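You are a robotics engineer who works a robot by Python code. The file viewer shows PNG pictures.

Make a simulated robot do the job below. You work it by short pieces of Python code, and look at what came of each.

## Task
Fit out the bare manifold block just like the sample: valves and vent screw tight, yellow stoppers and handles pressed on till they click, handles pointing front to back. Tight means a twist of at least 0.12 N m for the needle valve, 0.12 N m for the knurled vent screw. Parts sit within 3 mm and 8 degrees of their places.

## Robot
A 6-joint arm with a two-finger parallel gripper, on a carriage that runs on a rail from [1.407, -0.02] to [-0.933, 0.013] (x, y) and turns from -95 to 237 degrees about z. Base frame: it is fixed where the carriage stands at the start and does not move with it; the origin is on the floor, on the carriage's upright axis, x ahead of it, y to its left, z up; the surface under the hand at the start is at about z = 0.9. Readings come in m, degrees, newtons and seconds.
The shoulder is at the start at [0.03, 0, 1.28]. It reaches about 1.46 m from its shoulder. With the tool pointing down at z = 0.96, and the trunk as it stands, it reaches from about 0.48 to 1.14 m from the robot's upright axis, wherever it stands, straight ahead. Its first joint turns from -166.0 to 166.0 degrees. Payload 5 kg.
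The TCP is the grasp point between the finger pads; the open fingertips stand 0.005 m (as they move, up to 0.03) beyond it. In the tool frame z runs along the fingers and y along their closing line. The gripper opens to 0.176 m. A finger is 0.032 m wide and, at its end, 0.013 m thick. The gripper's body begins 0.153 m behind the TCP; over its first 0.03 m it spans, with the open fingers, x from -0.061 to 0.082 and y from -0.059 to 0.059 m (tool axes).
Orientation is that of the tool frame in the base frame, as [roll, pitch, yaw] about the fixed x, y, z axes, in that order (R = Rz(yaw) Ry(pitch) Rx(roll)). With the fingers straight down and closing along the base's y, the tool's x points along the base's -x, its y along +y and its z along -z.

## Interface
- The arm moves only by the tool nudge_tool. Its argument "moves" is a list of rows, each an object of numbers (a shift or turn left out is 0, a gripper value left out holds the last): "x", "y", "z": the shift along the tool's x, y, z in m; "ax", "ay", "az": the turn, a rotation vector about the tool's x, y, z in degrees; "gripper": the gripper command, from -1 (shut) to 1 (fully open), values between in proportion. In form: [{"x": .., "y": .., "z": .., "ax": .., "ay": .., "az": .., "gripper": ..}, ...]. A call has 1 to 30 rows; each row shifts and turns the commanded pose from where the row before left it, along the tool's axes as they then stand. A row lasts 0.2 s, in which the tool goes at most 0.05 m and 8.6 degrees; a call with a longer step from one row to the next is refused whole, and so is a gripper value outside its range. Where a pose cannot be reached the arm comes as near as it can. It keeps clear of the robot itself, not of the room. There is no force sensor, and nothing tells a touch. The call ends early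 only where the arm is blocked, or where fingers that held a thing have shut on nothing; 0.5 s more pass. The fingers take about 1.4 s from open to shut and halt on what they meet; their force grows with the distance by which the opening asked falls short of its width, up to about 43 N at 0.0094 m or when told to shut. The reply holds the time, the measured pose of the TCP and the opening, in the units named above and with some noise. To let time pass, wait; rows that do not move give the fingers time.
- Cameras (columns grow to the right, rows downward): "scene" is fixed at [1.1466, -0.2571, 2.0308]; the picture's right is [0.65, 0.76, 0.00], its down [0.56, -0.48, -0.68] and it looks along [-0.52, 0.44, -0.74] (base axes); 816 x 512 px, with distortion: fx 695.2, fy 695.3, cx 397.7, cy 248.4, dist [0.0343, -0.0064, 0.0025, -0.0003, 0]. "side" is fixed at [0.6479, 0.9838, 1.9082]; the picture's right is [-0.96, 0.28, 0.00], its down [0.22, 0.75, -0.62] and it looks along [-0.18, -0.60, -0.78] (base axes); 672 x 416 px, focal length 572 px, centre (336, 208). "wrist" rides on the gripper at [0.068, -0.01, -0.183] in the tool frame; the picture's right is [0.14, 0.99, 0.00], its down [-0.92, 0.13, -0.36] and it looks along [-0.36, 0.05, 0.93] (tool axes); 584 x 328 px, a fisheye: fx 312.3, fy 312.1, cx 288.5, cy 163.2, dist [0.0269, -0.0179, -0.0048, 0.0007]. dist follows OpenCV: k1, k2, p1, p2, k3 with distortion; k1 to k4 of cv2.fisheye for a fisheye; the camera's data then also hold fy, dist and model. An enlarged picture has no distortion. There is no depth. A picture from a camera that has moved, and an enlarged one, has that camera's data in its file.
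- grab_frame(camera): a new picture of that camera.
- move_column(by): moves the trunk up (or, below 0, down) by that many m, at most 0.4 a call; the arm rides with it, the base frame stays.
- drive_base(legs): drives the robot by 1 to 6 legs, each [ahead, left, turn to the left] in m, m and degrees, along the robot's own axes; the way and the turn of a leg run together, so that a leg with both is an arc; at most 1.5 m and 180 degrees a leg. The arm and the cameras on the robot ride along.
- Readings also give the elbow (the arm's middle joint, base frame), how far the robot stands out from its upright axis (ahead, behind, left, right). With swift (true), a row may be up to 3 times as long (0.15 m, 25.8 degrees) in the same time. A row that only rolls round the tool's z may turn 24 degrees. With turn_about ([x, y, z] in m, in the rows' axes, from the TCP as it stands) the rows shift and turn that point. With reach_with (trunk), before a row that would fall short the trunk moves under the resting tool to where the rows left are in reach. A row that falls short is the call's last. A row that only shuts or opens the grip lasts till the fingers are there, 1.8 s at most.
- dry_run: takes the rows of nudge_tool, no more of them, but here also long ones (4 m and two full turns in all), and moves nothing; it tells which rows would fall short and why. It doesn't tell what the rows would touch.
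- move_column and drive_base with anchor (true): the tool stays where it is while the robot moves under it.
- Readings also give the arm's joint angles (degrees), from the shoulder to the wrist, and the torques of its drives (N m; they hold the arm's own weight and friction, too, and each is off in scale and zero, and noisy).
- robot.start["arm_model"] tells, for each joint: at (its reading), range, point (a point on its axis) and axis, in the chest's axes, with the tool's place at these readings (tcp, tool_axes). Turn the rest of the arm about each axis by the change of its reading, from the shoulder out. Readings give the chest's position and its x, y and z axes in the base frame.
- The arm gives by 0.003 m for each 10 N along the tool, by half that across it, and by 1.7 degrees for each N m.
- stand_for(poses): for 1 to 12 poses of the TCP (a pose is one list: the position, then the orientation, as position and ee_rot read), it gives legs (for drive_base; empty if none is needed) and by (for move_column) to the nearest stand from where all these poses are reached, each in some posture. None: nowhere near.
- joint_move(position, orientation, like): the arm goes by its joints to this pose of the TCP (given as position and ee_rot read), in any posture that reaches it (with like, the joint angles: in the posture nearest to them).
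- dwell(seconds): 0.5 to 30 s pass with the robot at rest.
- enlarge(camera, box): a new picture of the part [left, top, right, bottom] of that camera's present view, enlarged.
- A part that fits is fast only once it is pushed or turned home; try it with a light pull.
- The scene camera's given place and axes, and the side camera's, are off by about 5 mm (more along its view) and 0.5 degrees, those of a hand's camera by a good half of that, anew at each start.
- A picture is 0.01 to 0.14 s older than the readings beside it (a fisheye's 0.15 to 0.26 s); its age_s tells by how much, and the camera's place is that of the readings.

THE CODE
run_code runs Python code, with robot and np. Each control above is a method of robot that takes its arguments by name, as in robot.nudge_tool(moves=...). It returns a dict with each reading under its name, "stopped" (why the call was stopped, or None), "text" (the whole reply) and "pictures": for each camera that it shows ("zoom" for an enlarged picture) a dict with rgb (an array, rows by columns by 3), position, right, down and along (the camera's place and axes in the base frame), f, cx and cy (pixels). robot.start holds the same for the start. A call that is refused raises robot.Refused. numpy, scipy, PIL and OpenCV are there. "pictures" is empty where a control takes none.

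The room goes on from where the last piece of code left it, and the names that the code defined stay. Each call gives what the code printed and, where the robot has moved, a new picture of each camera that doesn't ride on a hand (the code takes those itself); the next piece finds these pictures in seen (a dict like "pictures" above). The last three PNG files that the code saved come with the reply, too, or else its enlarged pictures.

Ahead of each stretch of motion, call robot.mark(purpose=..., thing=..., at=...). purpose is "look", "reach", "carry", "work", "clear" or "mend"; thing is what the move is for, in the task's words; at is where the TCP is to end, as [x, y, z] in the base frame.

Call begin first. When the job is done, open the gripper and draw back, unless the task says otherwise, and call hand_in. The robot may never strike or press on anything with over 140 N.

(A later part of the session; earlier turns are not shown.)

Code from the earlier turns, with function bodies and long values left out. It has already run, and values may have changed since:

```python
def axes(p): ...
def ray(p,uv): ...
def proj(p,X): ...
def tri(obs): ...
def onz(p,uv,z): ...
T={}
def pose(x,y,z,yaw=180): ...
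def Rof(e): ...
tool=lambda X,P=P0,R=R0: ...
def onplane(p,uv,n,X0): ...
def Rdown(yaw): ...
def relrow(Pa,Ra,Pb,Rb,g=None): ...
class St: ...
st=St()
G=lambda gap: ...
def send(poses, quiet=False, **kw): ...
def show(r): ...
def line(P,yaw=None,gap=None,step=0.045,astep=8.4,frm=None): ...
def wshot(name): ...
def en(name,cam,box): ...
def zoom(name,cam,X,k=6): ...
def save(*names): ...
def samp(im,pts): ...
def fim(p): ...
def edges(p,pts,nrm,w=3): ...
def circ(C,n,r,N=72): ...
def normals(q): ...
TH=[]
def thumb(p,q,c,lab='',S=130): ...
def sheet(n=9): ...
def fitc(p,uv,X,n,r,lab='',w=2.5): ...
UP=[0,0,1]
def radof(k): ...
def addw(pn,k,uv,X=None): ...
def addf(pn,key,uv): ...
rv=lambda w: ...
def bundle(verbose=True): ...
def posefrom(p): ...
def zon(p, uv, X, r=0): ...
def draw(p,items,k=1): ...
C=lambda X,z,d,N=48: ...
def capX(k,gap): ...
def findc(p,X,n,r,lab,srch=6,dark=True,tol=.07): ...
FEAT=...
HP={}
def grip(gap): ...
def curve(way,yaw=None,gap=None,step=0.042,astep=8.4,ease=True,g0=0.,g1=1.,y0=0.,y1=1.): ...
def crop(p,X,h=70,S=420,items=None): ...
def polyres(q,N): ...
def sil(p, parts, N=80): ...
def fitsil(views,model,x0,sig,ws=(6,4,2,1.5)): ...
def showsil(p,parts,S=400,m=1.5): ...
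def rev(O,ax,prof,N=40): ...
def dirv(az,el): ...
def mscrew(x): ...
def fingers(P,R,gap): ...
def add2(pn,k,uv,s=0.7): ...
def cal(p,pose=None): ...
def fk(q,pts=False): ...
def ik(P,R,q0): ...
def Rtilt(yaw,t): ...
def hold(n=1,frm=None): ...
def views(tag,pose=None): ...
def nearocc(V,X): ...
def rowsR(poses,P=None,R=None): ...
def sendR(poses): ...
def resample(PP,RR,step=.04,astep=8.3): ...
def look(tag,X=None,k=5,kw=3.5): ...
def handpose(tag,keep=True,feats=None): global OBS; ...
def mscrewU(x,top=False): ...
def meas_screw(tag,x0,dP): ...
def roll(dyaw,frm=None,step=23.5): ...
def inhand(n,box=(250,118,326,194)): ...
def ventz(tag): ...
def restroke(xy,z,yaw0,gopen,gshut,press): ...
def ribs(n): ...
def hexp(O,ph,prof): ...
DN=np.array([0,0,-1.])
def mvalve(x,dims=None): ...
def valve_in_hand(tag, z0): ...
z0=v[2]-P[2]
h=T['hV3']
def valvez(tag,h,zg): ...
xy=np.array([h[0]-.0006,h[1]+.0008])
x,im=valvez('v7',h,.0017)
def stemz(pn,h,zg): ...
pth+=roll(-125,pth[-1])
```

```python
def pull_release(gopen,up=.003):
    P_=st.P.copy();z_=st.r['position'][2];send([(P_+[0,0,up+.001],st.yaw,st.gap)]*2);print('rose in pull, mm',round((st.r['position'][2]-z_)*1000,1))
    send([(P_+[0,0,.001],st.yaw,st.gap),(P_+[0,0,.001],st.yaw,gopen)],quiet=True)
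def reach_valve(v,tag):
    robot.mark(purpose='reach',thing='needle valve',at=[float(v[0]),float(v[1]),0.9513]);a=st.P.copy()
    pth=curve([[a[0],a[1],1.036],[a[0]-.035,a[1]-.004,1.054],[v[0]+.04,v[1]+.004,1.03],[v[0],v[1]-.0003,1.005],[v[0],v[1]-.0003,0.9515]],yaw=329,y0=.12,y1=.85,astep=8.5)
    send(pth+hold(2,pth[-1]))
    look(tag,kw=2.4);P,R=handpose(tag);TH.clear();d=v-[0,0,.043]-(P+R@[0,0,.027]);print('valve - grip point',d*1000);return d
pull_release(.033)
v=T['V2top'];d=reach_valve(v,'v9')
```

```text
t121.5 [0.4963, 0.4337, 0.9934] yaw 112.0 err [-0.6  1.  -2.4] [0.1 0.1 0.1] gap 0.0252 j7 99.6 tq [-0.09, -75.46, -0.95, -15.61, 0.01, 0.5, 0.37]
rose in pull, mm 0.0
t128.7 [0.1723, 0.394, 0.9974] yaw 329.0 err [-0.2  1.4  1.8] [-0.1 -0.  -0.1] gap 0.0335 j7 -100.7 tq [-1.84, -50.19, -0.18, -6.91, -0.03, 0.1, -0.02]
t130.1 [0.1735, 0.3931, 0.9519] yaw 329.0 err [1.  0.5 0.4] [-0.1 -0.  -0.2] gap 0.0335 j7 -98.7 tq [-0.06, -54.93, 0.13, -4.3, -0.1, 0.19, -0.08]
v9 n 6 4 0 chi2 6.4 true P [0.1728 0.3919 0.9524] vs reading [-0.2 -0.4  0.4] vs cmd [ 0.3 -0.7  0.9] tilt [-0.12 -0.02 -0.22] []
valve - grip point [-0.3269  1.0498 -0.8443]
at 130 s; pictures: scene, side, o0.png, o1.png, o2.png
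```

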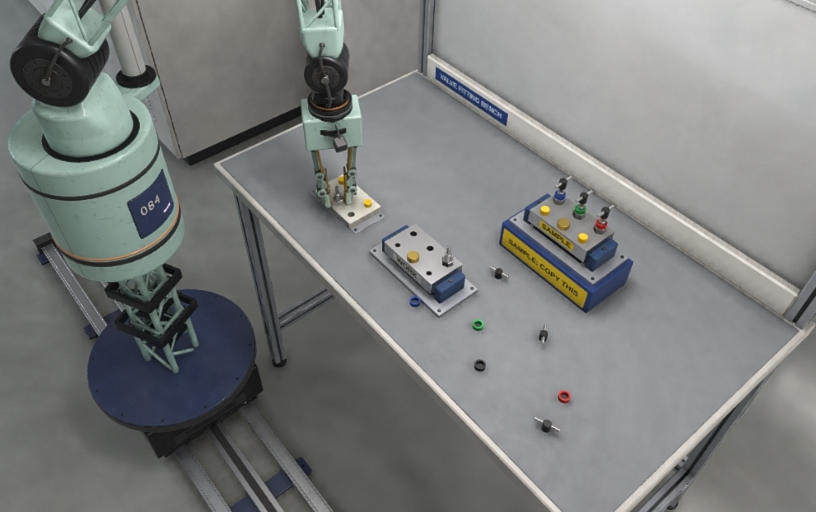

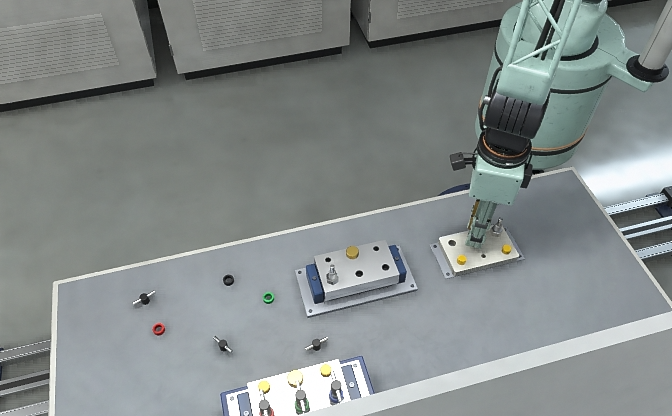

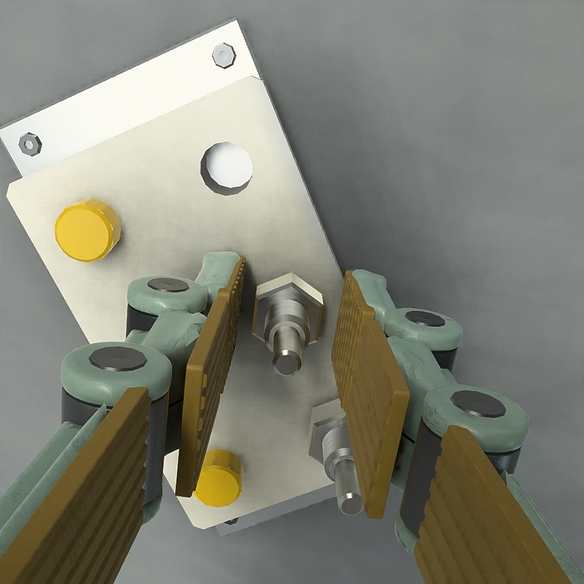

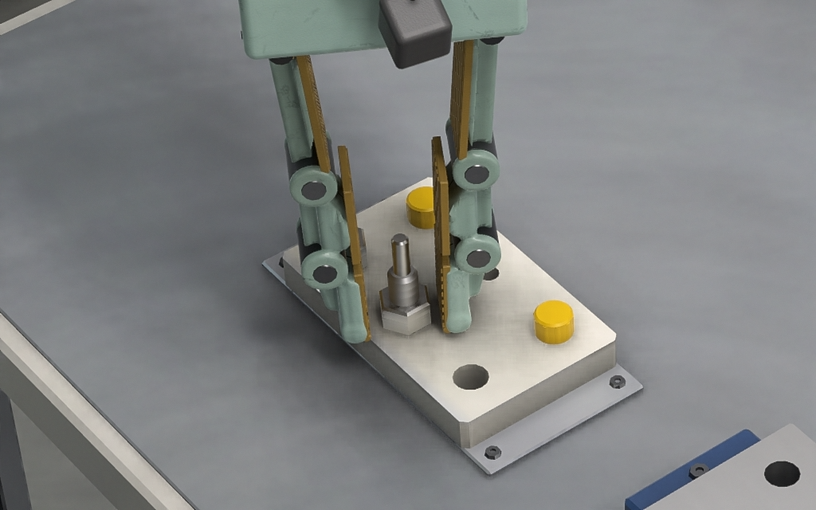

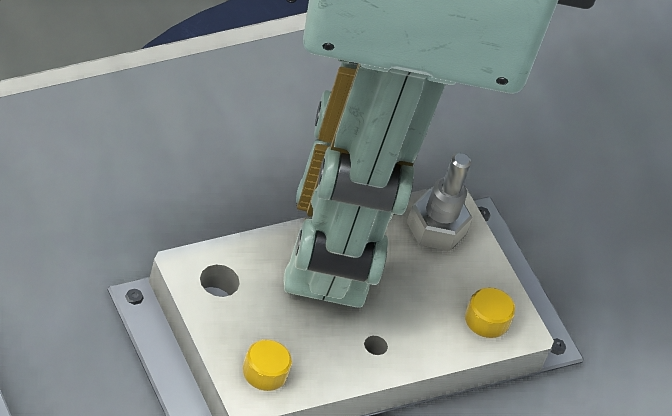

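```python
def after(pth,fn):
    keep=(st.P,st.yaw,st.gap);st.P,st.yaw,st.gap=np.array(pth[-1][0]),pth[-1][1],pth[-1][2]
    try: out=fn()
    finally: st.P,st.yaw,st.gap=keep
    return pth+out
def carry_valve(v,d,h,yaw,t1,t2):
    global z0
    Pg=st.P+d;send([(Pg,st.yaw,.033),(Pg,st.yaw,0.),(Pg,st.yaw,0.)])
    look(t1,kw=2.4);P,R=handpose(t1);z0=v[2]-P[2];xa,ia=valve_in_hand(t1,z0);print(xa*[1000,1000,1000,1,1,1])
    robot.mark(purpose='carry',thing='needle valve',at=[float(h[0]),float(h[1]),0.998])
    u=lambda s,z:[*(v+(h-v)*s)[:2],z]
    pth=after(line(st.P+[0,0,.03],step=.015),lambda:curve([u(.045,1.012),u(.28,1.03),u(.83,1.03),[h[0]-.0008,h[1]+.001,1.014]],yaw=yaw))
    send(pth+hold(2,pth[-1]))
    look(t2,kw=2.4);P,R=handpose(t2);TH.clear();xb,ib=valve_in_hand(t2,z0);print(xb*[1000,1000,1000,1,1,1])
    d=h-(P+R@[xb[0],-xb[1],.048]);d[2]=0;print('hole - shank',d*1000);save(np.hstack([ia,ib]),'sc_'+t2,'w_'+t2);return d
del FEAT['V2top'];del FEAT['hV2'];h=T['hV2']
d=carry_valve(v,d,h,381,'v10','v11')
```

```text
t131.2 [0.1714, 0.393, 0.9522] yaw 329.0 err [-0.8 -0.7  1.5] [-0.1 -0.  -0.2] gap 0.0218 j7 -98.5 tq [-0.25, -52.99, -0.52, -4.34, 0.02, 0.16, 0.09]
v10 n 4 4 0 chi2 3.8 true P [0.1718 0.3927 0.9514] vs reading [ 0.2 -0.3 -0.4] vs cmd [-0.4 -1.   0.7] tilt [-0.13 -0.   -0.17] []
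[ 0.5602  0.0245 16.11   30.6866  0.3404  0.7165]
t134.3 [0.4439, 0.4331, 1.0144] yaw 381.0 err [ 1.3 -0.7  0.4] [-0.2 -0.1  0.1] gap 0.0218 j7 -166.7 tq [0.56, -65.73, 0.38, -13.42, -0.15, 0.18, 0.23]
v11 n 9 4 4 chi2 7.4 true P [0.4433 0.4325 1.015 ] vs reading [-0.6  0.4 -0.1] vs cmd [ 0.7 -1.2  1. ] tilt [-0.17 -0.06  0.12] []
[ 0.6105 -0.1503 16.1144 30.9582  0.255  -0.1071]
hole - shank [-0.5285  0.2726  0.    ]
at 134 s; pictures: scene, side, o0.png, o1.png, o2.png
```

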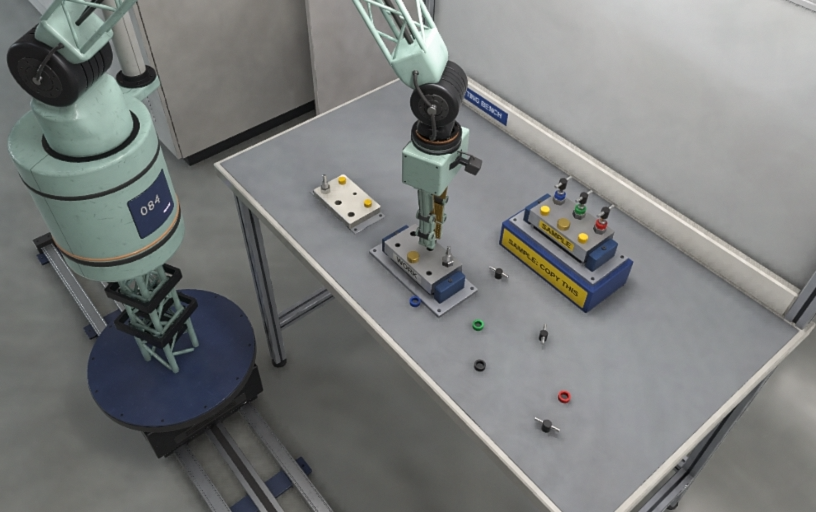

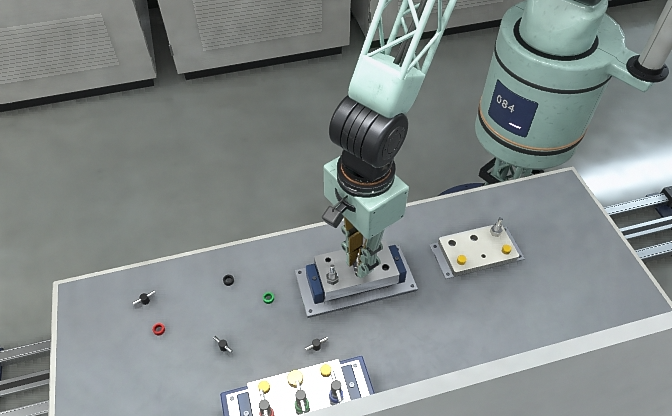

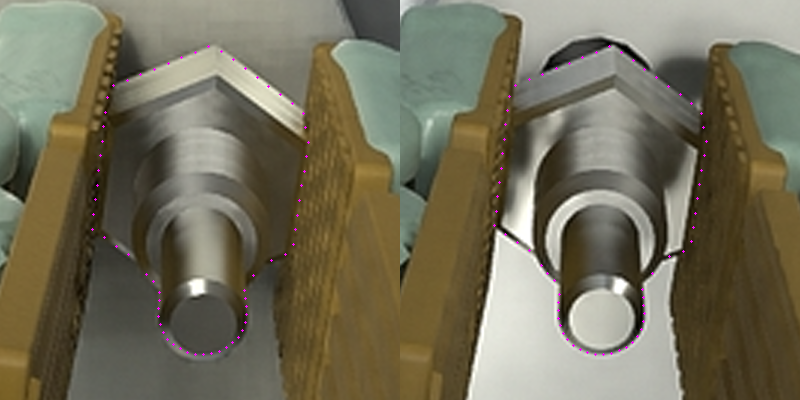

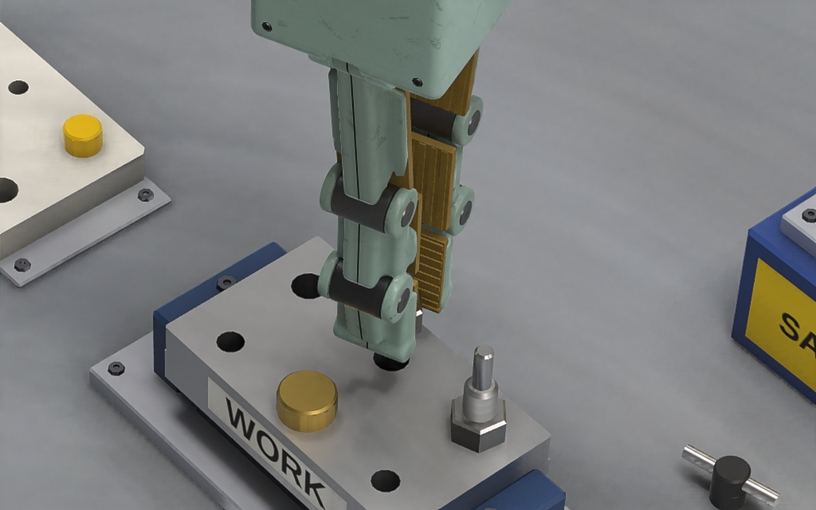

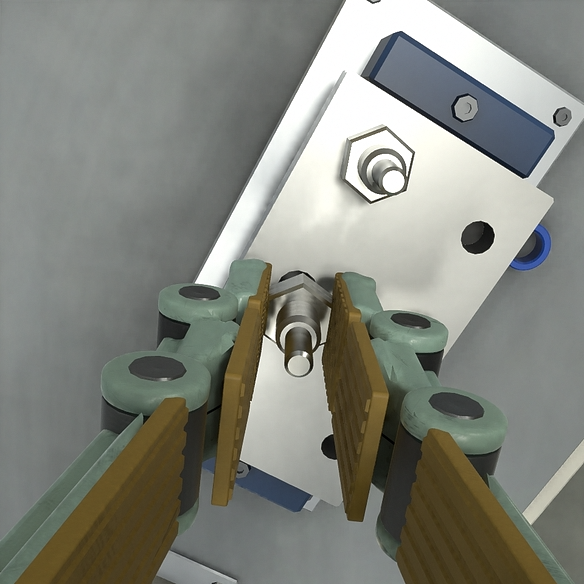

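```python
T['fV3']=T['hV3']+[0,0,.05];FEAT['fV3']=(.003,False)
def start_valve(d,h,t1,t2):
    Pn=st.P+d;pth=[(np.array([Pn[0],Pn[1],z]),st.yaw,0.) for z in(1.011,1.006,1.001,0.996)];send(pth+hold(2,pth[-1]))
    look(t1,kw=2.4);P,R=handpose(t1);TH.clear();xb,ib=valve_in_hand(t1,z0);up=(P[2]+z0-.050-h[2])*1000;print(xb*[1000,1000,1000,1,1,1],'hex above block',up)
    assert up<6 and abs(xb[5])<3
    robot.mark(purpose='work',thing='needle valve',at=[float(h[0]),float(h[1]),0.993])
    pth=line(st.P+[0,0,-.0015]+R@[xb[0],0,0],st.yaw-6);pth+=roll(-328,pth[-1]);send(pth+hold(1,pth[-1]))
    look(t2,kw=2.4);P,R=handpose(t2,feats={});print('by hand',(P[2]+z0-.05-h[2])*1000,stemz('sd_'+t2,h,.0033));TH.clear()
start_valve(d,h,'v12','v13')
```

```text
t135.6 [0.4429, 0.4333, 0.9974] yaw 381.0 err [ 0.8 -0.7  1.4] [-0.3 -0.1  0.1] gap 0.0218 j7 -166.4 tq [-2.97, -63.87, 0.14, -12.72, 0.65, 0.23, 0.3]
v12 n 10 4 4 chi2 8.8 true P [0.4428 0.4327 0.9978] vs reading [-0.5  0.3  0.4] vs cmd [ 0.7 -1.4  1.8] tilt [-0.31 -0.06  0.06] []
[ 0.6298 -0.0318 16.1163 31.4455  0.3114 -0.2084] hex above block 4.576706825751953
t140.1 [0.4425, 0.4339, 0.9966] yaw 47.0 err [-0.2 -0.4  2.1] [-0.3 -0.2 -0.1] gap 0.0218 j7 167.9 tq [-4.04, -66.21, 0.33, -14.42, 1.46, -0.72, -0.11]
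v13 n 4 0 4 chi2 3.7 true P [0.4429 0.4325 0.9964] vs reading [ 0.5 -0.1 -0.1] vs cmd [ 0.3 -1.7  1.9] tilt [-0.34 -0.16 -0.13] []
by hand 3.1754147768753294 (np.float64(3.49), np.float64(0.03), np.float64(6.31))
at 140 s; pictures: scene, side, o0.png, o1.png, o2.png
```

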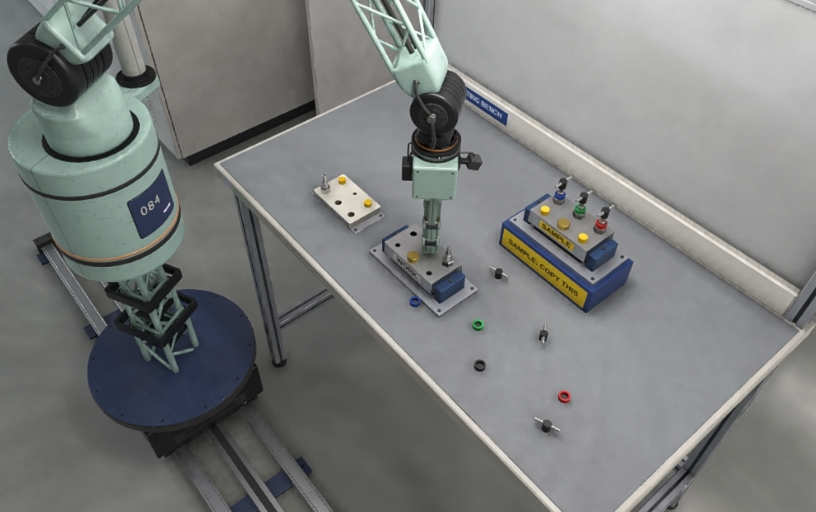

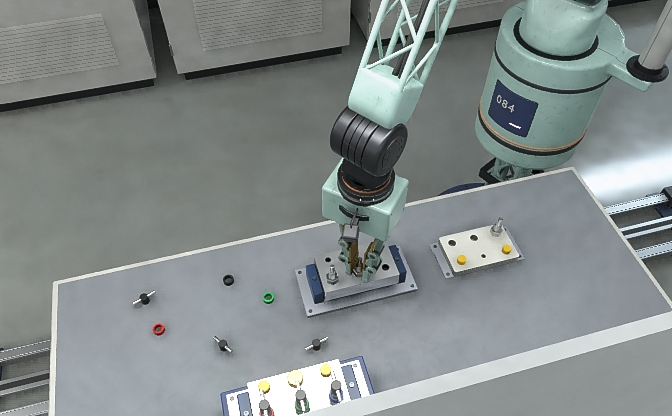

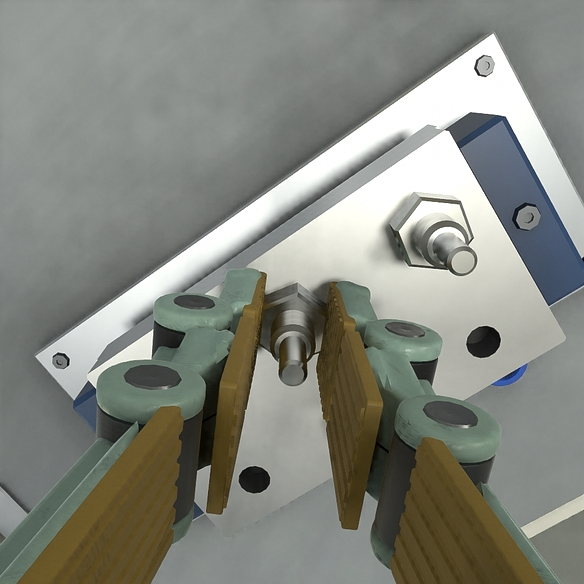

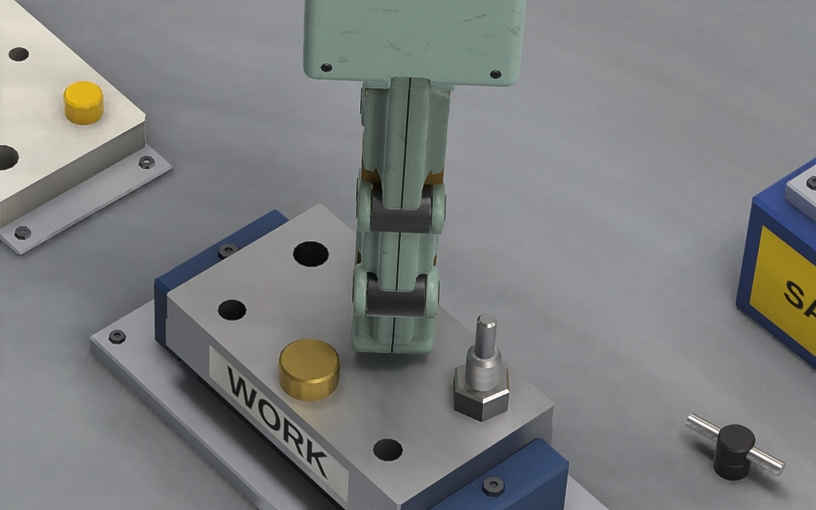

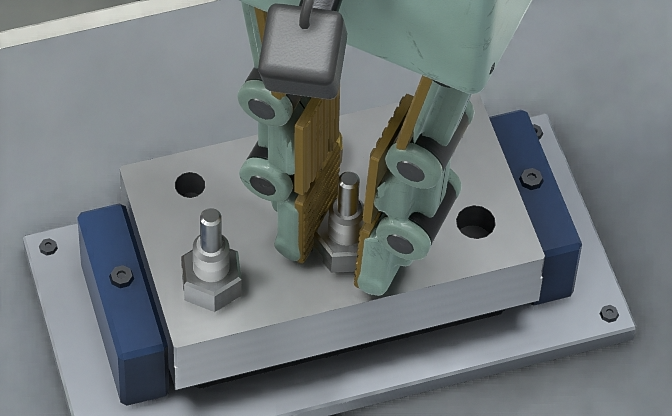

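```python
def restroke2(xy,z,yaw0,gopen,gshut,press,zup):
    Pg=np.array([xy[0],xy[1],z]);Pu=np.array([xy[0],xy[1],zup]);pth=[(Pg,st.yaw,st.gap),(Pg,st.yaw,gopen),(Pu,st.yaw+8,gopen)]
    pth+=roll(yaw0-st.yaw-10,pth[-1],step=23.9);pth+=[(Pg,yaw0,gopen),(Pg,yaw0,gopen),(Pg,yaw0,gshut),(Pg+[0,0,-press],yaw0-4,gshut)];return pth
def finish_valve(h,xy,tag,zup=1.003):
    y0=st.yaw
    for z,zg in((0.9955,.002),(0.9942,.0008)):
        send(restroke2(xy,z,y0+300,.031,.0165,.0018,zup));assert st.r['finger_gap']<.0225
        send(roll(y0-st.yaw));zoom('sdz','side',h+[0,0,.04],5);print(stemz('sdz',h,zg));TH.clear();assert st.r['finger_gap']<.0225
    send(restroke2(xy,0.9930,y0+300,.031,.0165,.0012,zup));g0=st.r['finger_gap']
    pth=roll(-132);pth+=roll(-20,pth[-1],step=10);send(pth)
    while st.r['finger_gap']<g0+0.0006 and st.yaw>y0+20: send(roll(-14,step=7))
    look(tag,kw=3);handpose(tag,feats={});TH.clear()
finish_valve(h,[h[0]-.0003,h[1]+.0011],'v14')
```

```text
t145.9 [0.4437, 0.4339, 0.9966] yaw 343.0 err [0.6 0.  2.9] [-0.2 -0.1  0.4] gap 0.0218 j7 -128.5 tq [-2.6, -64.02, -0.49, -10.79, 0.74, 0.21, 0.21]
t149.7 [0.4423, 0.434, 0.9957] yaw 47.0 err [-0.8  0.1  2. ] [-0.1 -0.1 -0.2] gap 0.0218 j7 167.7 tq [-1.32, -65.54, 0.34, -11.39, -0.08, -0.23, -0.15]
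(np.float64(2.24), np.float64(0.24), np.float64(6.34))
t155.3 [0.442, 0.4339, 0.9952] yaw 343.0 err [-1.1  0.   2.8] [-0.2  0.1  0.3] gap 0.0218 j7 -129.1 tq [-0.36, -61.9, 0.33, -16.15, 0.69, -0.48, -0.27]
t159.0 [0.4426, 0.4346, 0.994] yaw 47.0 err [-0.5  0.7  1.6] [0. 0. 0.] gap 0.0218 j7 167.1 tq [-4.39, -65.98, -0.5, -11.82, 0.2, 0.3, 0.06]
(np.float64(0.95), np.float64(0.08), np.float64(6.28))
t164.6 [0.4438, 0.4335, 0.9949] yaw 343.0 err [ 0.7 -0.4  3.1] [-0.   0.2  0.4] gap 0.0218 j7 -129.5 tq [-1.18, -64.67, 0.14, -11.54, 0.56, 0.31, -0.42]
t166.8 [0.4433, 0.4339, 0.9941] yaw 191.0 err [0.2 0.  2.3] [0.1 0.  0.9] gap 0.0236 j7 22.2 tq [-2.98, -64.54, 0.54, -12.41, 1.26, -0.28, 0.12]
v14 n 8 4 4 chi2 12.0 true P [0.4438 0.4329 0.9938] vs reading [ 0.1 -1.4 -0.2] vs cmd [ 0.7 -1.   2. ] tilt [0.11 0.03 0.8 ] []
at 167 s; pictures: scene, side, o0.png, o1.png, o2.png
```

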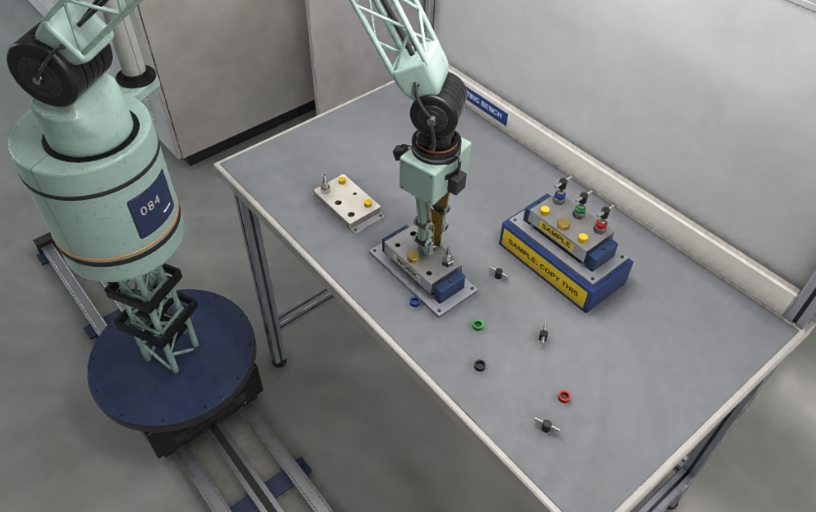

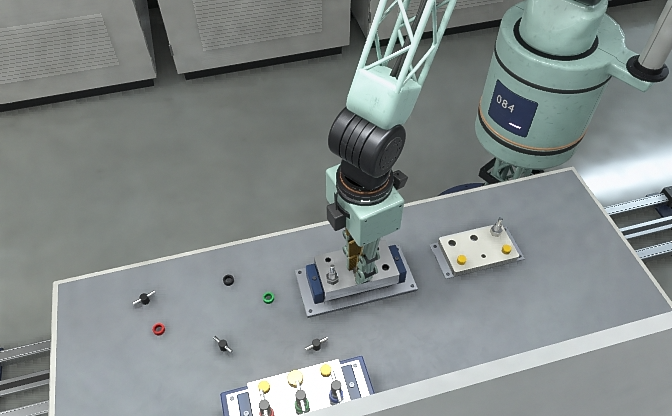

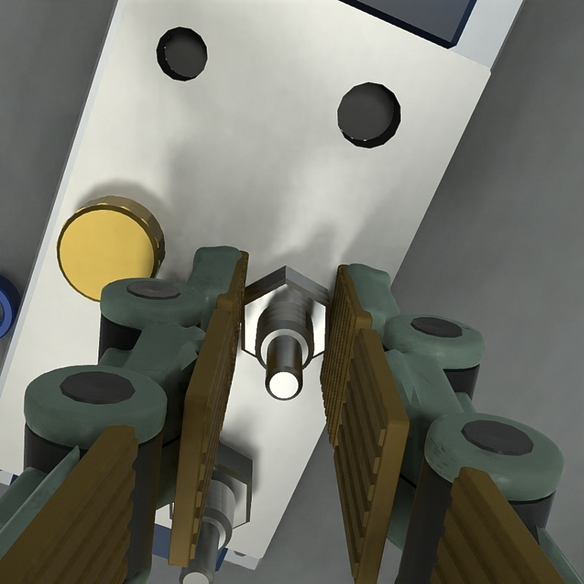

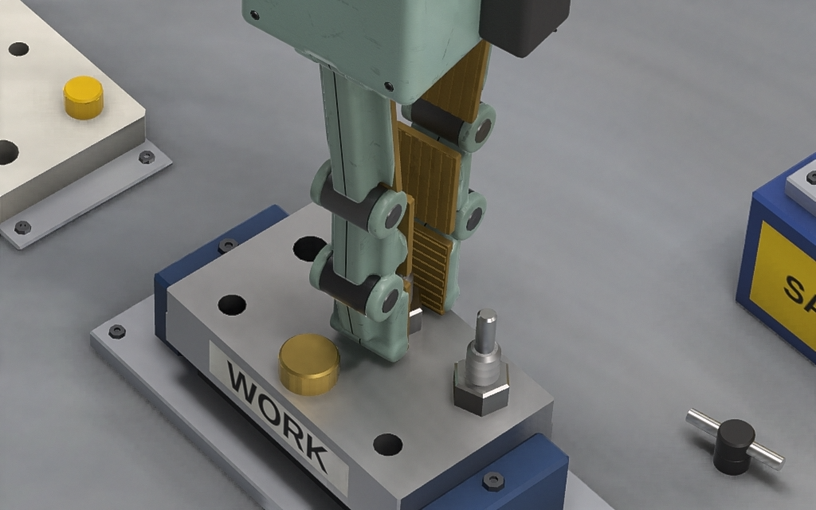

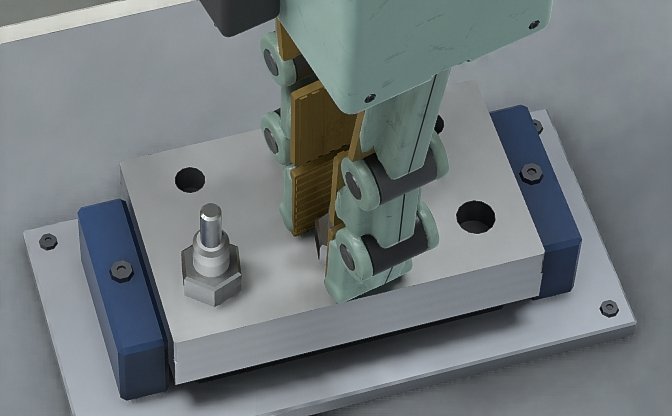

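```python
pull_release(.030)
def reach_valve(v,tag):
    robot.mark(purpose='reach',thing='needle valve',at=[float(v[0]),float(v[1]),0.9513]);a=st.P.copy()
    pth=curve([[a[0],a[1],1.036],[a[0]-.035,a[1]-.004,1.054],[v[0]+.04,v[1]+.004,1.03],[v[0],v[1]+.0004,1.005],[v[0],v[1]+.0004,0.951]],yaw=329,gap=.034,g0=.25,g1=.3,y0=.15,y1=.85,astep=8.5)
    send(pth+hold(2,pth[-1]))
    look(tag,kw=2.4);P,R=handpose(tag);TH.clear();d=v-[0,0,.043]-(P+R@[0,0,.027]);print('valve - grip point',d*1000);return d
T['fV2']=T['hV2']+[0,0,.05];FEAT['fV2']=(.003,False)
v=T['V1top'];d=reach_valve(v,'v15');assert np.abs(d).max()<.0025
del FEAT['V1top'];del FEAT['hV1'];h=T['hV1']
d=carry_valve(v,d,h,383,'v16','v17')
```

```text
t167.3 [0.4433, 0.4339, 0.9941] yaw 191.0 err [ 0.2  0.  -1.7] [-0.1 -0.   0.7] gap 0.0236 j7 22.4 tq [-1.69, -73.47, 0.04, -14.59, 0.84, 0.62, 0.46]
rose in pull, mm 0.0
t173.5 [0.1228, 0.3939, 0.9516] yaw 329.0 err [ 0.4 -0.2  0.6] [0.1 0.2 0.1] gap 0.0336 j7 -92.8 tq [-0.04, -50.81, -0.33, -3.4, -0.18, 0.2, -0.1]
v15 n 5 4 0 chi2 2.7 true P [0.1219 0.393  0.952 ] vs reading [-0.1  0.   0.2] vs cmd [-0.6 -1.1  1. ] tilt [-0.03  0.17  0.06] []
valve - grip point [ 0.6456  0.6662 -0.4618]
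t174.6 [0.1224, 0.3945, 0.9513] yaw 329.0 err [-0.7 -0.3  0.8] [0.1 0.2 0.1] gap 0.022 j7 -92.8 tq [0.25, -51.6, -0.51, -2.98, 0.0, 0.26, 0.09]
v16 n 4 4 0 chi2 4.7 true P [0.1222 0.394  0.9518] vs reading [-0.3  0.2  0.4] vs cmd [-0.9 -0.8  1.2] tilt [0.02 0.19 0.12] []
[ 0.4605  0.0175 15.722  31.1676  0.1024  0.4698]
t177.6 [0.389, 0.434, 1.0147] yaw 383.0 err [ 0.4 -0.6  0.7] [-0.1 -0.1 -0.2] gap 0.022 j7 -165.9 tq [0.64, -64.38, -0.8, -12.42, -0.27, 0.22, 0.15]
v17 n 9 4 4 chi2 10.0 true P [0.3895 0.4332 1.0144] vs reading [-0.2 -0.4  0.3] vs cmd [ 0.9 -1.4  0.4] tilt [-0.12 -0.16 -0.2 ] [('w_v17', 'fV2', array([ 1.1, -2. ]))]
[ 0.5656 -0.0168 15.7143 29.9474  0.0857  0.526 ]
hole - shank [-0.7987  0.2658  0.    ]
at 178 s; pictures: scene, side, o0.png, o1.png, o2.png
```

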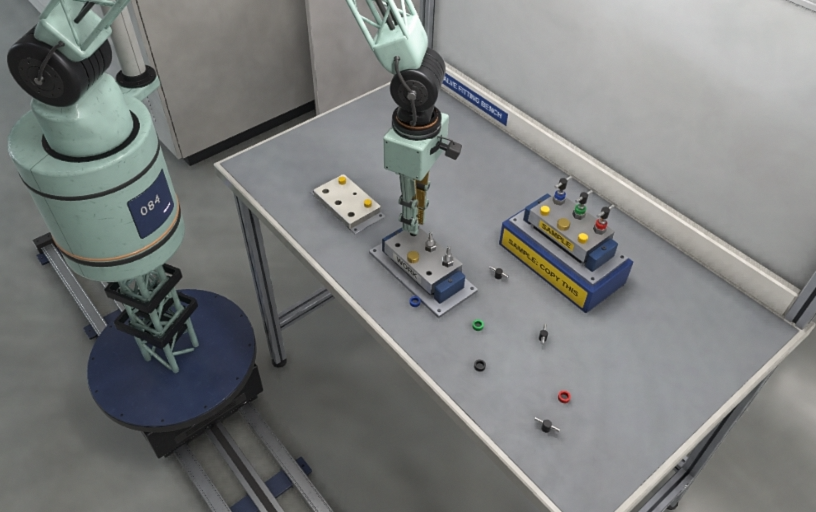

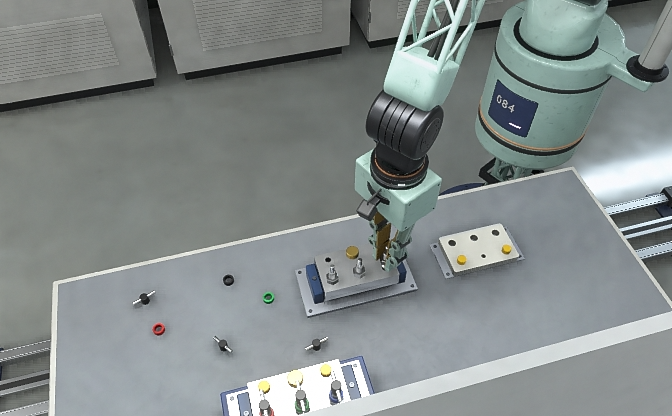

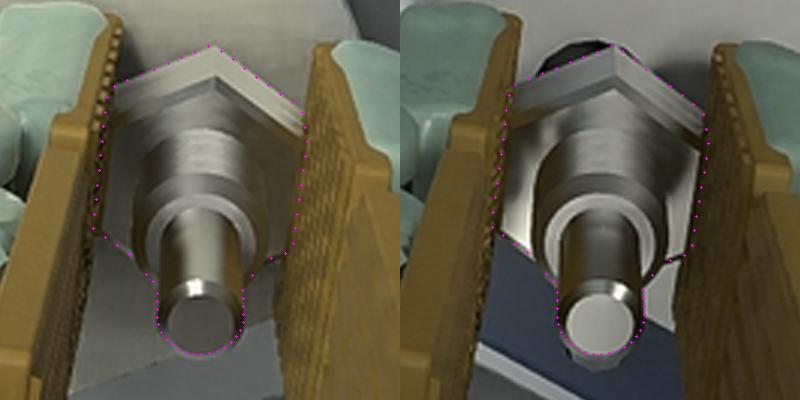

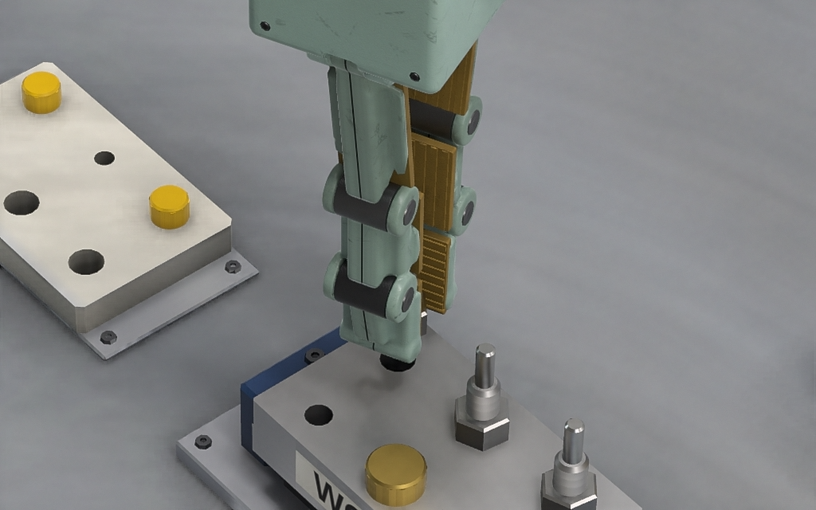

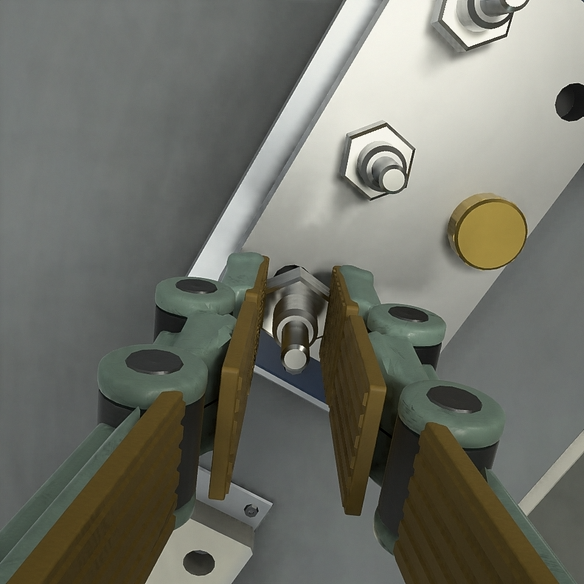

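```python
start_valve(d,h,'v18','v19')
assert 2.6<(HP['v19'][0][2]+z0-.05-h[2])*1000<4
finish_valve(h,[h[0]-.0003,h[1]+.0011],'v20')
```

```text
t178.9 [0.3886, 0.4349, 0.9982] yaw 383.0 err [0.8 0.  2.2] [-0.1 -0.2 -0.4] gap 0.022 j7 -165.3 tq [-2.99, -61.49, 0.26, -12.18, 0.42, -0.25, 0.3]
v18 n 9 4 4 chi2 5.0 true P [0.3889 0.4335 0.9983] vs reading [-0.3 -0.3 -0. ] vs cmd [ 1.1 -1.3  2.3] tilt [-0.28 -0.19 -0.35] []
[ 0.4839 -0.1392 15.7266 30.0113  0.1814 -0.0752] hex above block 4.6110982209839335
t183.3 [0.3888, 0.4342, 0.9964] yaw 49.0 err [ 0.6 -0.8  1.9] [-0.4  0.   0. ] gap 0.022 j7 168.3 tq [-1.83, -62.96, -0.47, -12.14, 0.32, -0.71, 0.12]
v19 n 4 0 4 chi2 4.5 true P [0.3891 0.4332 0.9964] vs reading [-0.4  0.   0.1] vs cmd [ 0.8 -1.9  1.9] tilt [-0.39 -0.04  0.07] []
by hand 2.7468128112349 (np.float64(3.53), np.float64(0.13), np.float64(6.36))
t189.0 [0.3888, 0.4347, 0.9961] yaw 345.0 err [-0.3  0.   2.4] [-0.1 -0.2  0.1] gap 0.022 j7 -128.0 tq [-0.42, -62.81, 0.3, -12.94, 0.18, -0.86, -0.02]
t192.7 [0.3885, 0.4338, 0.9942] yaw 49.0 err [-0.6 -0.9  0.5] [-0.  -0.4 -0.4] gap 0.022 j7 168.7 tq [-3.0, -62.81, -1.03, -12.93, 0.72, 0.04, 0.21]
(np.float64(1.97), np.float64(0.02), np.float64(6.11))
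t198.3 [0.387, 0.4348, 0.9941] yaw 345.0 err [-2.1  0.1  1.7] [ 0.1 -0.   0.2] gap 0.022 j7 -128.7 tq [4.22, -61.63, 0.18, -11.9, -0.86, 0.29, -0.07]
t202.0 [0.3887, 0.4338, 0.9936] yaw 49.0 err [-0.4 -0.9  1.2] [-0.2 -0.1 -0.3] gap 0.022 j7 168.1 tq [-3.16, -64.29, -0.72, -15.42, -0.23, -0.49, 0.35]
(np.float64(1.04), np.float64(0.09), np.float64(6.16))
t207.7 [0.3885, 0.4342, 0.993] yaw 345.0 err [-0.6 -0.5  1.2] [ 0.  -0.2  0.1] gap 0.022 j7 -128.3 tq [2.16, -62.29, -0.82, -12.33, -0.17, 0.21, -0.23]
t209.9 [0.3888, 0.4342, 0.9925] yaw 193.0 err [-0.3 -0.5  0.7] [-0.2 -0.   0.4] gap 0.0232 j7 23.8 tq [-1.73, -63.12, -0.04, -14.02, 0.67, 0.31, 0.5]
v20 n 8 4 4 chi2 11.1 true P [0.3894 0.4338 0.9929] vs reading [ 0.7 -1.3  0.4] vs cmd [ 0.4 -0.9  1.1] tilt [-0.21 -0.06  0.43] []
at 210 s; pictures: scene, side, o0.png, o1.png, o2.png
```

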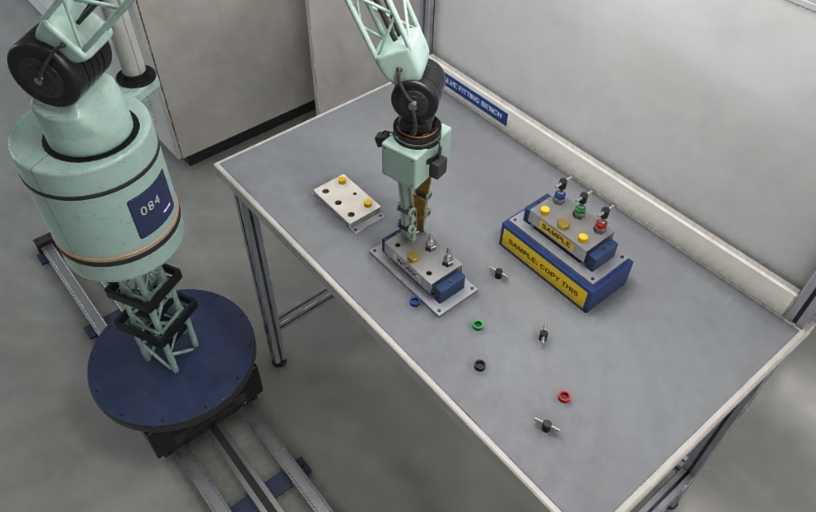

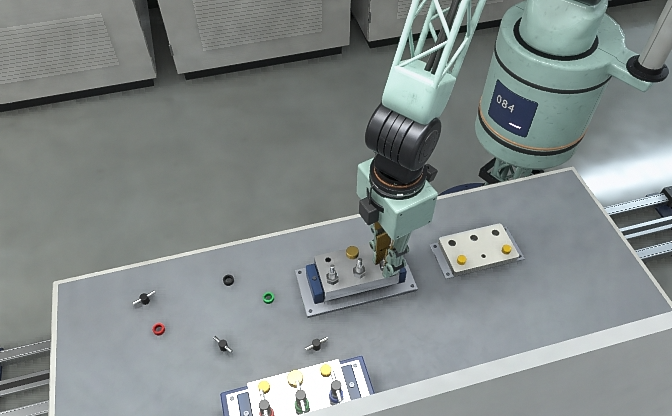

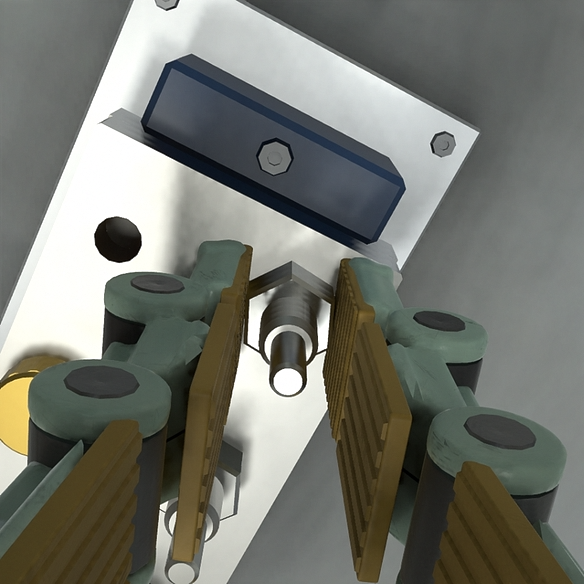

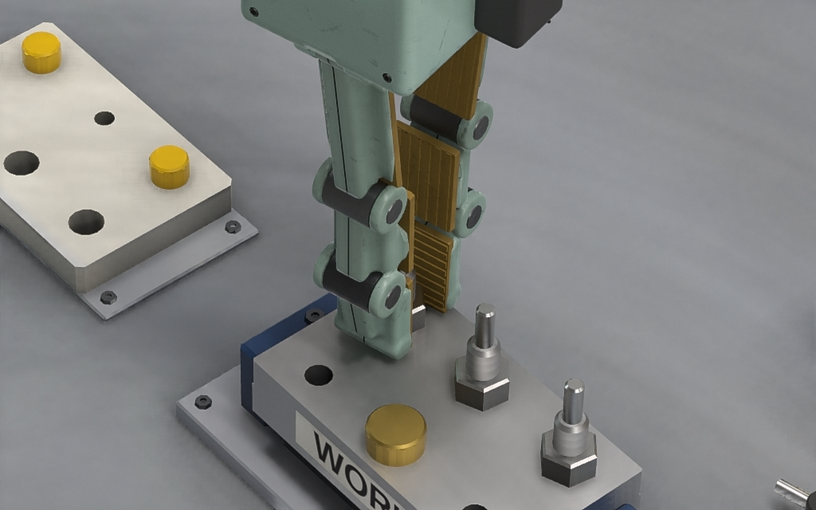

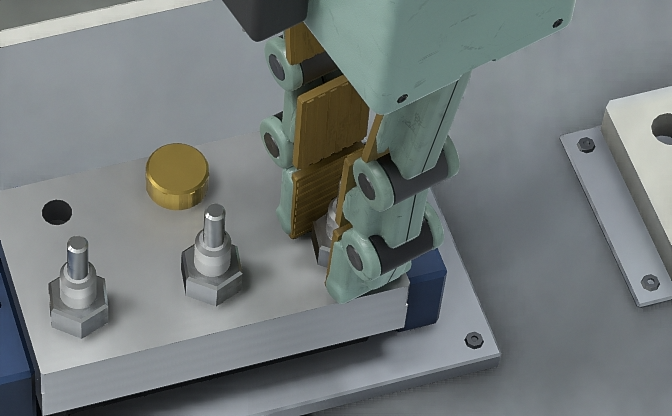

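```python
def mstop(x): 
    r,hh=x[3],x[4];return [rev(x[:3],DN,[(0,r-.001),(.001,r),(hh-.001,r),(hh,r-.001)])]
zoom('sc_t2','scene',[.175,.44,.92],6);zoom('sd_t2','side',[.175,.44,.92],6);ims=[];SP={}
for k in('S1','S2'):
    V=[cal('sc_t2'),cal('sd_t2')]+([cal('w_v9',HP['v9'])] if k=='S2' else [])
    x=fitsil(V,mstop,list(T[k+'top'])+[.009,.011],[.001,.001,.001,.0005,.001],ws=(4,3,2,1.5));SP[k]=x;print(k,x*1000);ims+=[showsil(p,mstop(x),240) for p in V]
T['fV1']=T['hV1']+[0,0,.05];FEAT['fV1']=(.003,False)
pull_release(.031)
s=SP['S2'][:3];robot.mark(purpose='reach',thing='yellow stopper',at=[float(s[0]),float(s[1]),0.950]);a=st.P.copy()
pth=curve([[a[0],a[1],1.036],[a[0]-.035,a[1],1.052],[s[0]+.03,s[1],1.01],[s[0],s[1]+.0008,0.98],[s[0],s[1]+.0008,0.9497]],yaw=269,y0=.15,y1=.85,astep=8.5)
send(pth+hold(2,pth[-1]))
look('s1',kw=2.4);P,R=handpose('s1');TH.clear();d=s-(P+R@[0,0,.0215]);print('stopper - grip point',d*1000)
save(np.hstack(ims),'w_s1','sd_s1')
```

```text
S1 [122.8818 442.4994 928.9637   9.1508  12.4185]
S2 [223.2798 440.1207 929.0029   9.0861  12.5773]
t210.3 [0.3888, 0.4342, 0.9925] yaw 193.0 err [-0.3 -0.5 -3.3] [-0.1  0.1  0.3] gap 0.0232 j7 23.6 tq [0.34, -69.92, -0.87, -13.71, 0.44, 0.43, 0.3]
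rose in pull, mm 0.0
t214.6 [0.2223, 0.4411, 0.9525] yaw 269.0 err [-1.   0.2  2.8] [-0.1 -0.1 -0.1] gap 0.0305 j7 -41.9 tq [0.11, -57.76, -0.32, -7.28, -0.04, 0.09, -0.04]
s1 n 8 4 4 chi2 4.3 true P [0.2223 0.441  0.9509] vs reading [ 0.4 -0.6 -0.6] vs cmd [-1.   0.1  1.2] tilt [-0.02 -0.01 -0.11] []
stopper - grip point [ 0.951  -0.886  -0.4287]
at 215 s; pictures: scene, side, o0.png, o1.png, o2.png
```

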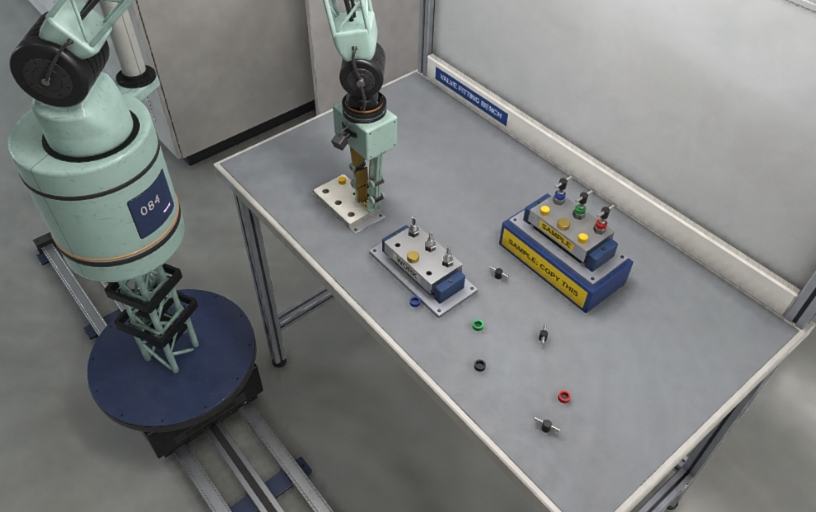

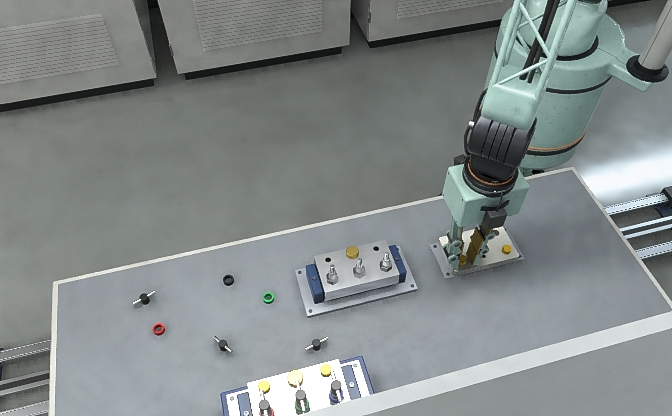

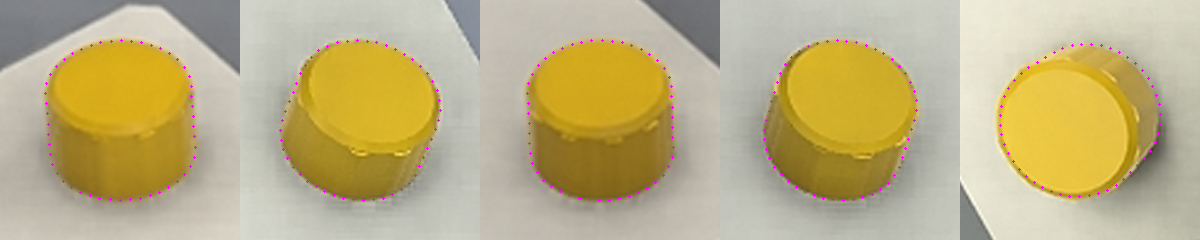

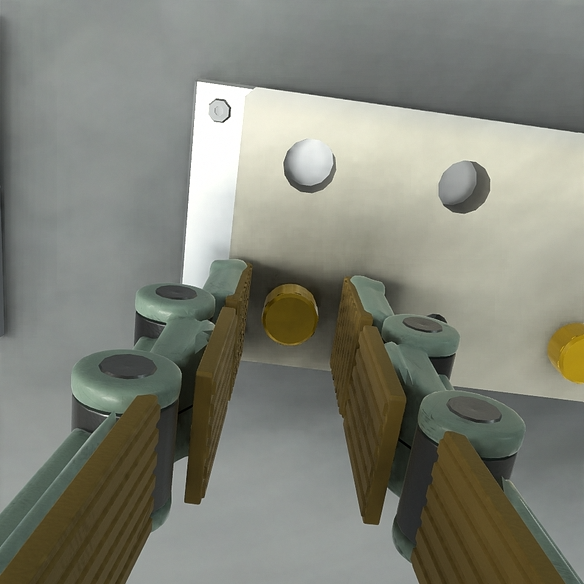

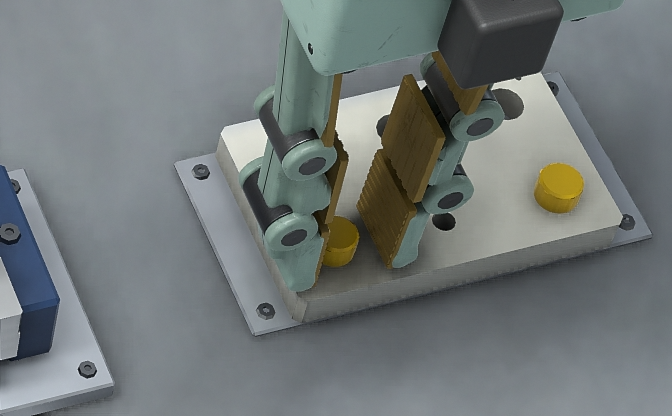

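```python
def stop_in_hand(tag,z0):
    p=cal('w_'+tag,(np.zeros(3),Rdown(0)))
    x=fitsil([p],mstop,[0,0,z0,.0091,.0124],[.001,.0003,.00005,.0002,.00005],ws=(5,3,2,1.5));return x,showsil(p,mstop(x),400,1.6)
def carry_stop(s,d,h,t1,t2):
    global z0
    Pg=st.P+d;send([(Pg,st.yaw,st.gap),(Pg,st.yaw,0.),(Pg,st.yaw,0.)])
    look(t1,kw=2.4);P,R=handpose(t1);z0=s[2]-P[2];xa,ia=stop_in_hand(t1,z0);print(xa*1000)
    robot.mark(purpose='carry',thing='yellow stopper',at=[float(h[0]),float(h[1]),0.996])
    pth=after(line(st.P+[0,0,.028],step=.015),lambda:curve([[s[0]+.02,s[1]-.008,1.008],[.32,.394,1.032],[h[0]-.035,h[1]+.001,1.031],[h[0]-.0008,h[1]+.0012,1.013]]))
    send(pth+hold(2,pth[-1]))
    look(t2,kw=2.4);P,R=handpose(t2);TH.clear();xb,ib=stop_in_hand(t2,z0);print(xb*1000)
    d=h-(P+R@[xb[0],-xb[1],.046]);d[2]=0;print('hole - shank',d*1000);save(np.hstack([ia,ib]),'sd_'+t2,'w_'+t2);return d
h=T['hS2'];del FEAT['hS2'];d=carry_stop(s,d,h,'s2','s3')
```

```text
t215.7 [0.2225, 0.4412, 0.9511] yaw 269.0 err [-1.7  1.2  1.8] [-0.1 -0.1 -0.1] gap 0.0176 j7 -42.1 tq [0.77, -56.82, -0.67, -7.0, -0.24, 0.18, 0.23]
s2 n 8 4 4 chi2 4.8 true P [0.2231 0.4404 0.951 ] vs reading [ 0.2 -0.2  0.4] vs cmd [-1.1  0.3  1.7] tilt [-0.05 -0.01 -0.14] []
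[  0.3977  -0.0848 -21.953    8.8598  12.3976]
t219.0 [0.4914, 0.3888, 1.0151] yaw 269.0 err [-0.5  2.7  2.1] [-0.1 -0.1 -0.1] gap 0.0176 j7 -59.6 tq [0.04, -67.27, 0.5, -13.04, 0.11, 0.06, 0.14]
s3 n 10 4 4 chi2 24.0 true P [0.4913 0.3873 1.0154] vs reading [ 0.2 -1.5  0. ] vs cmd [-0.6  1.1  2.4] tilt [-0.09 -0.03 -0.11] [('w_s3', 'fV3', array([ 2.2, -2. ]))]
[  0.0998  -0.0623 -21.9519   9.1253  12.4009]
hole - shank [ 1.4824 -2.1756  0.    ]
at 219 s; pictures: scene, side, o0.png, o1.png, o2.png
```

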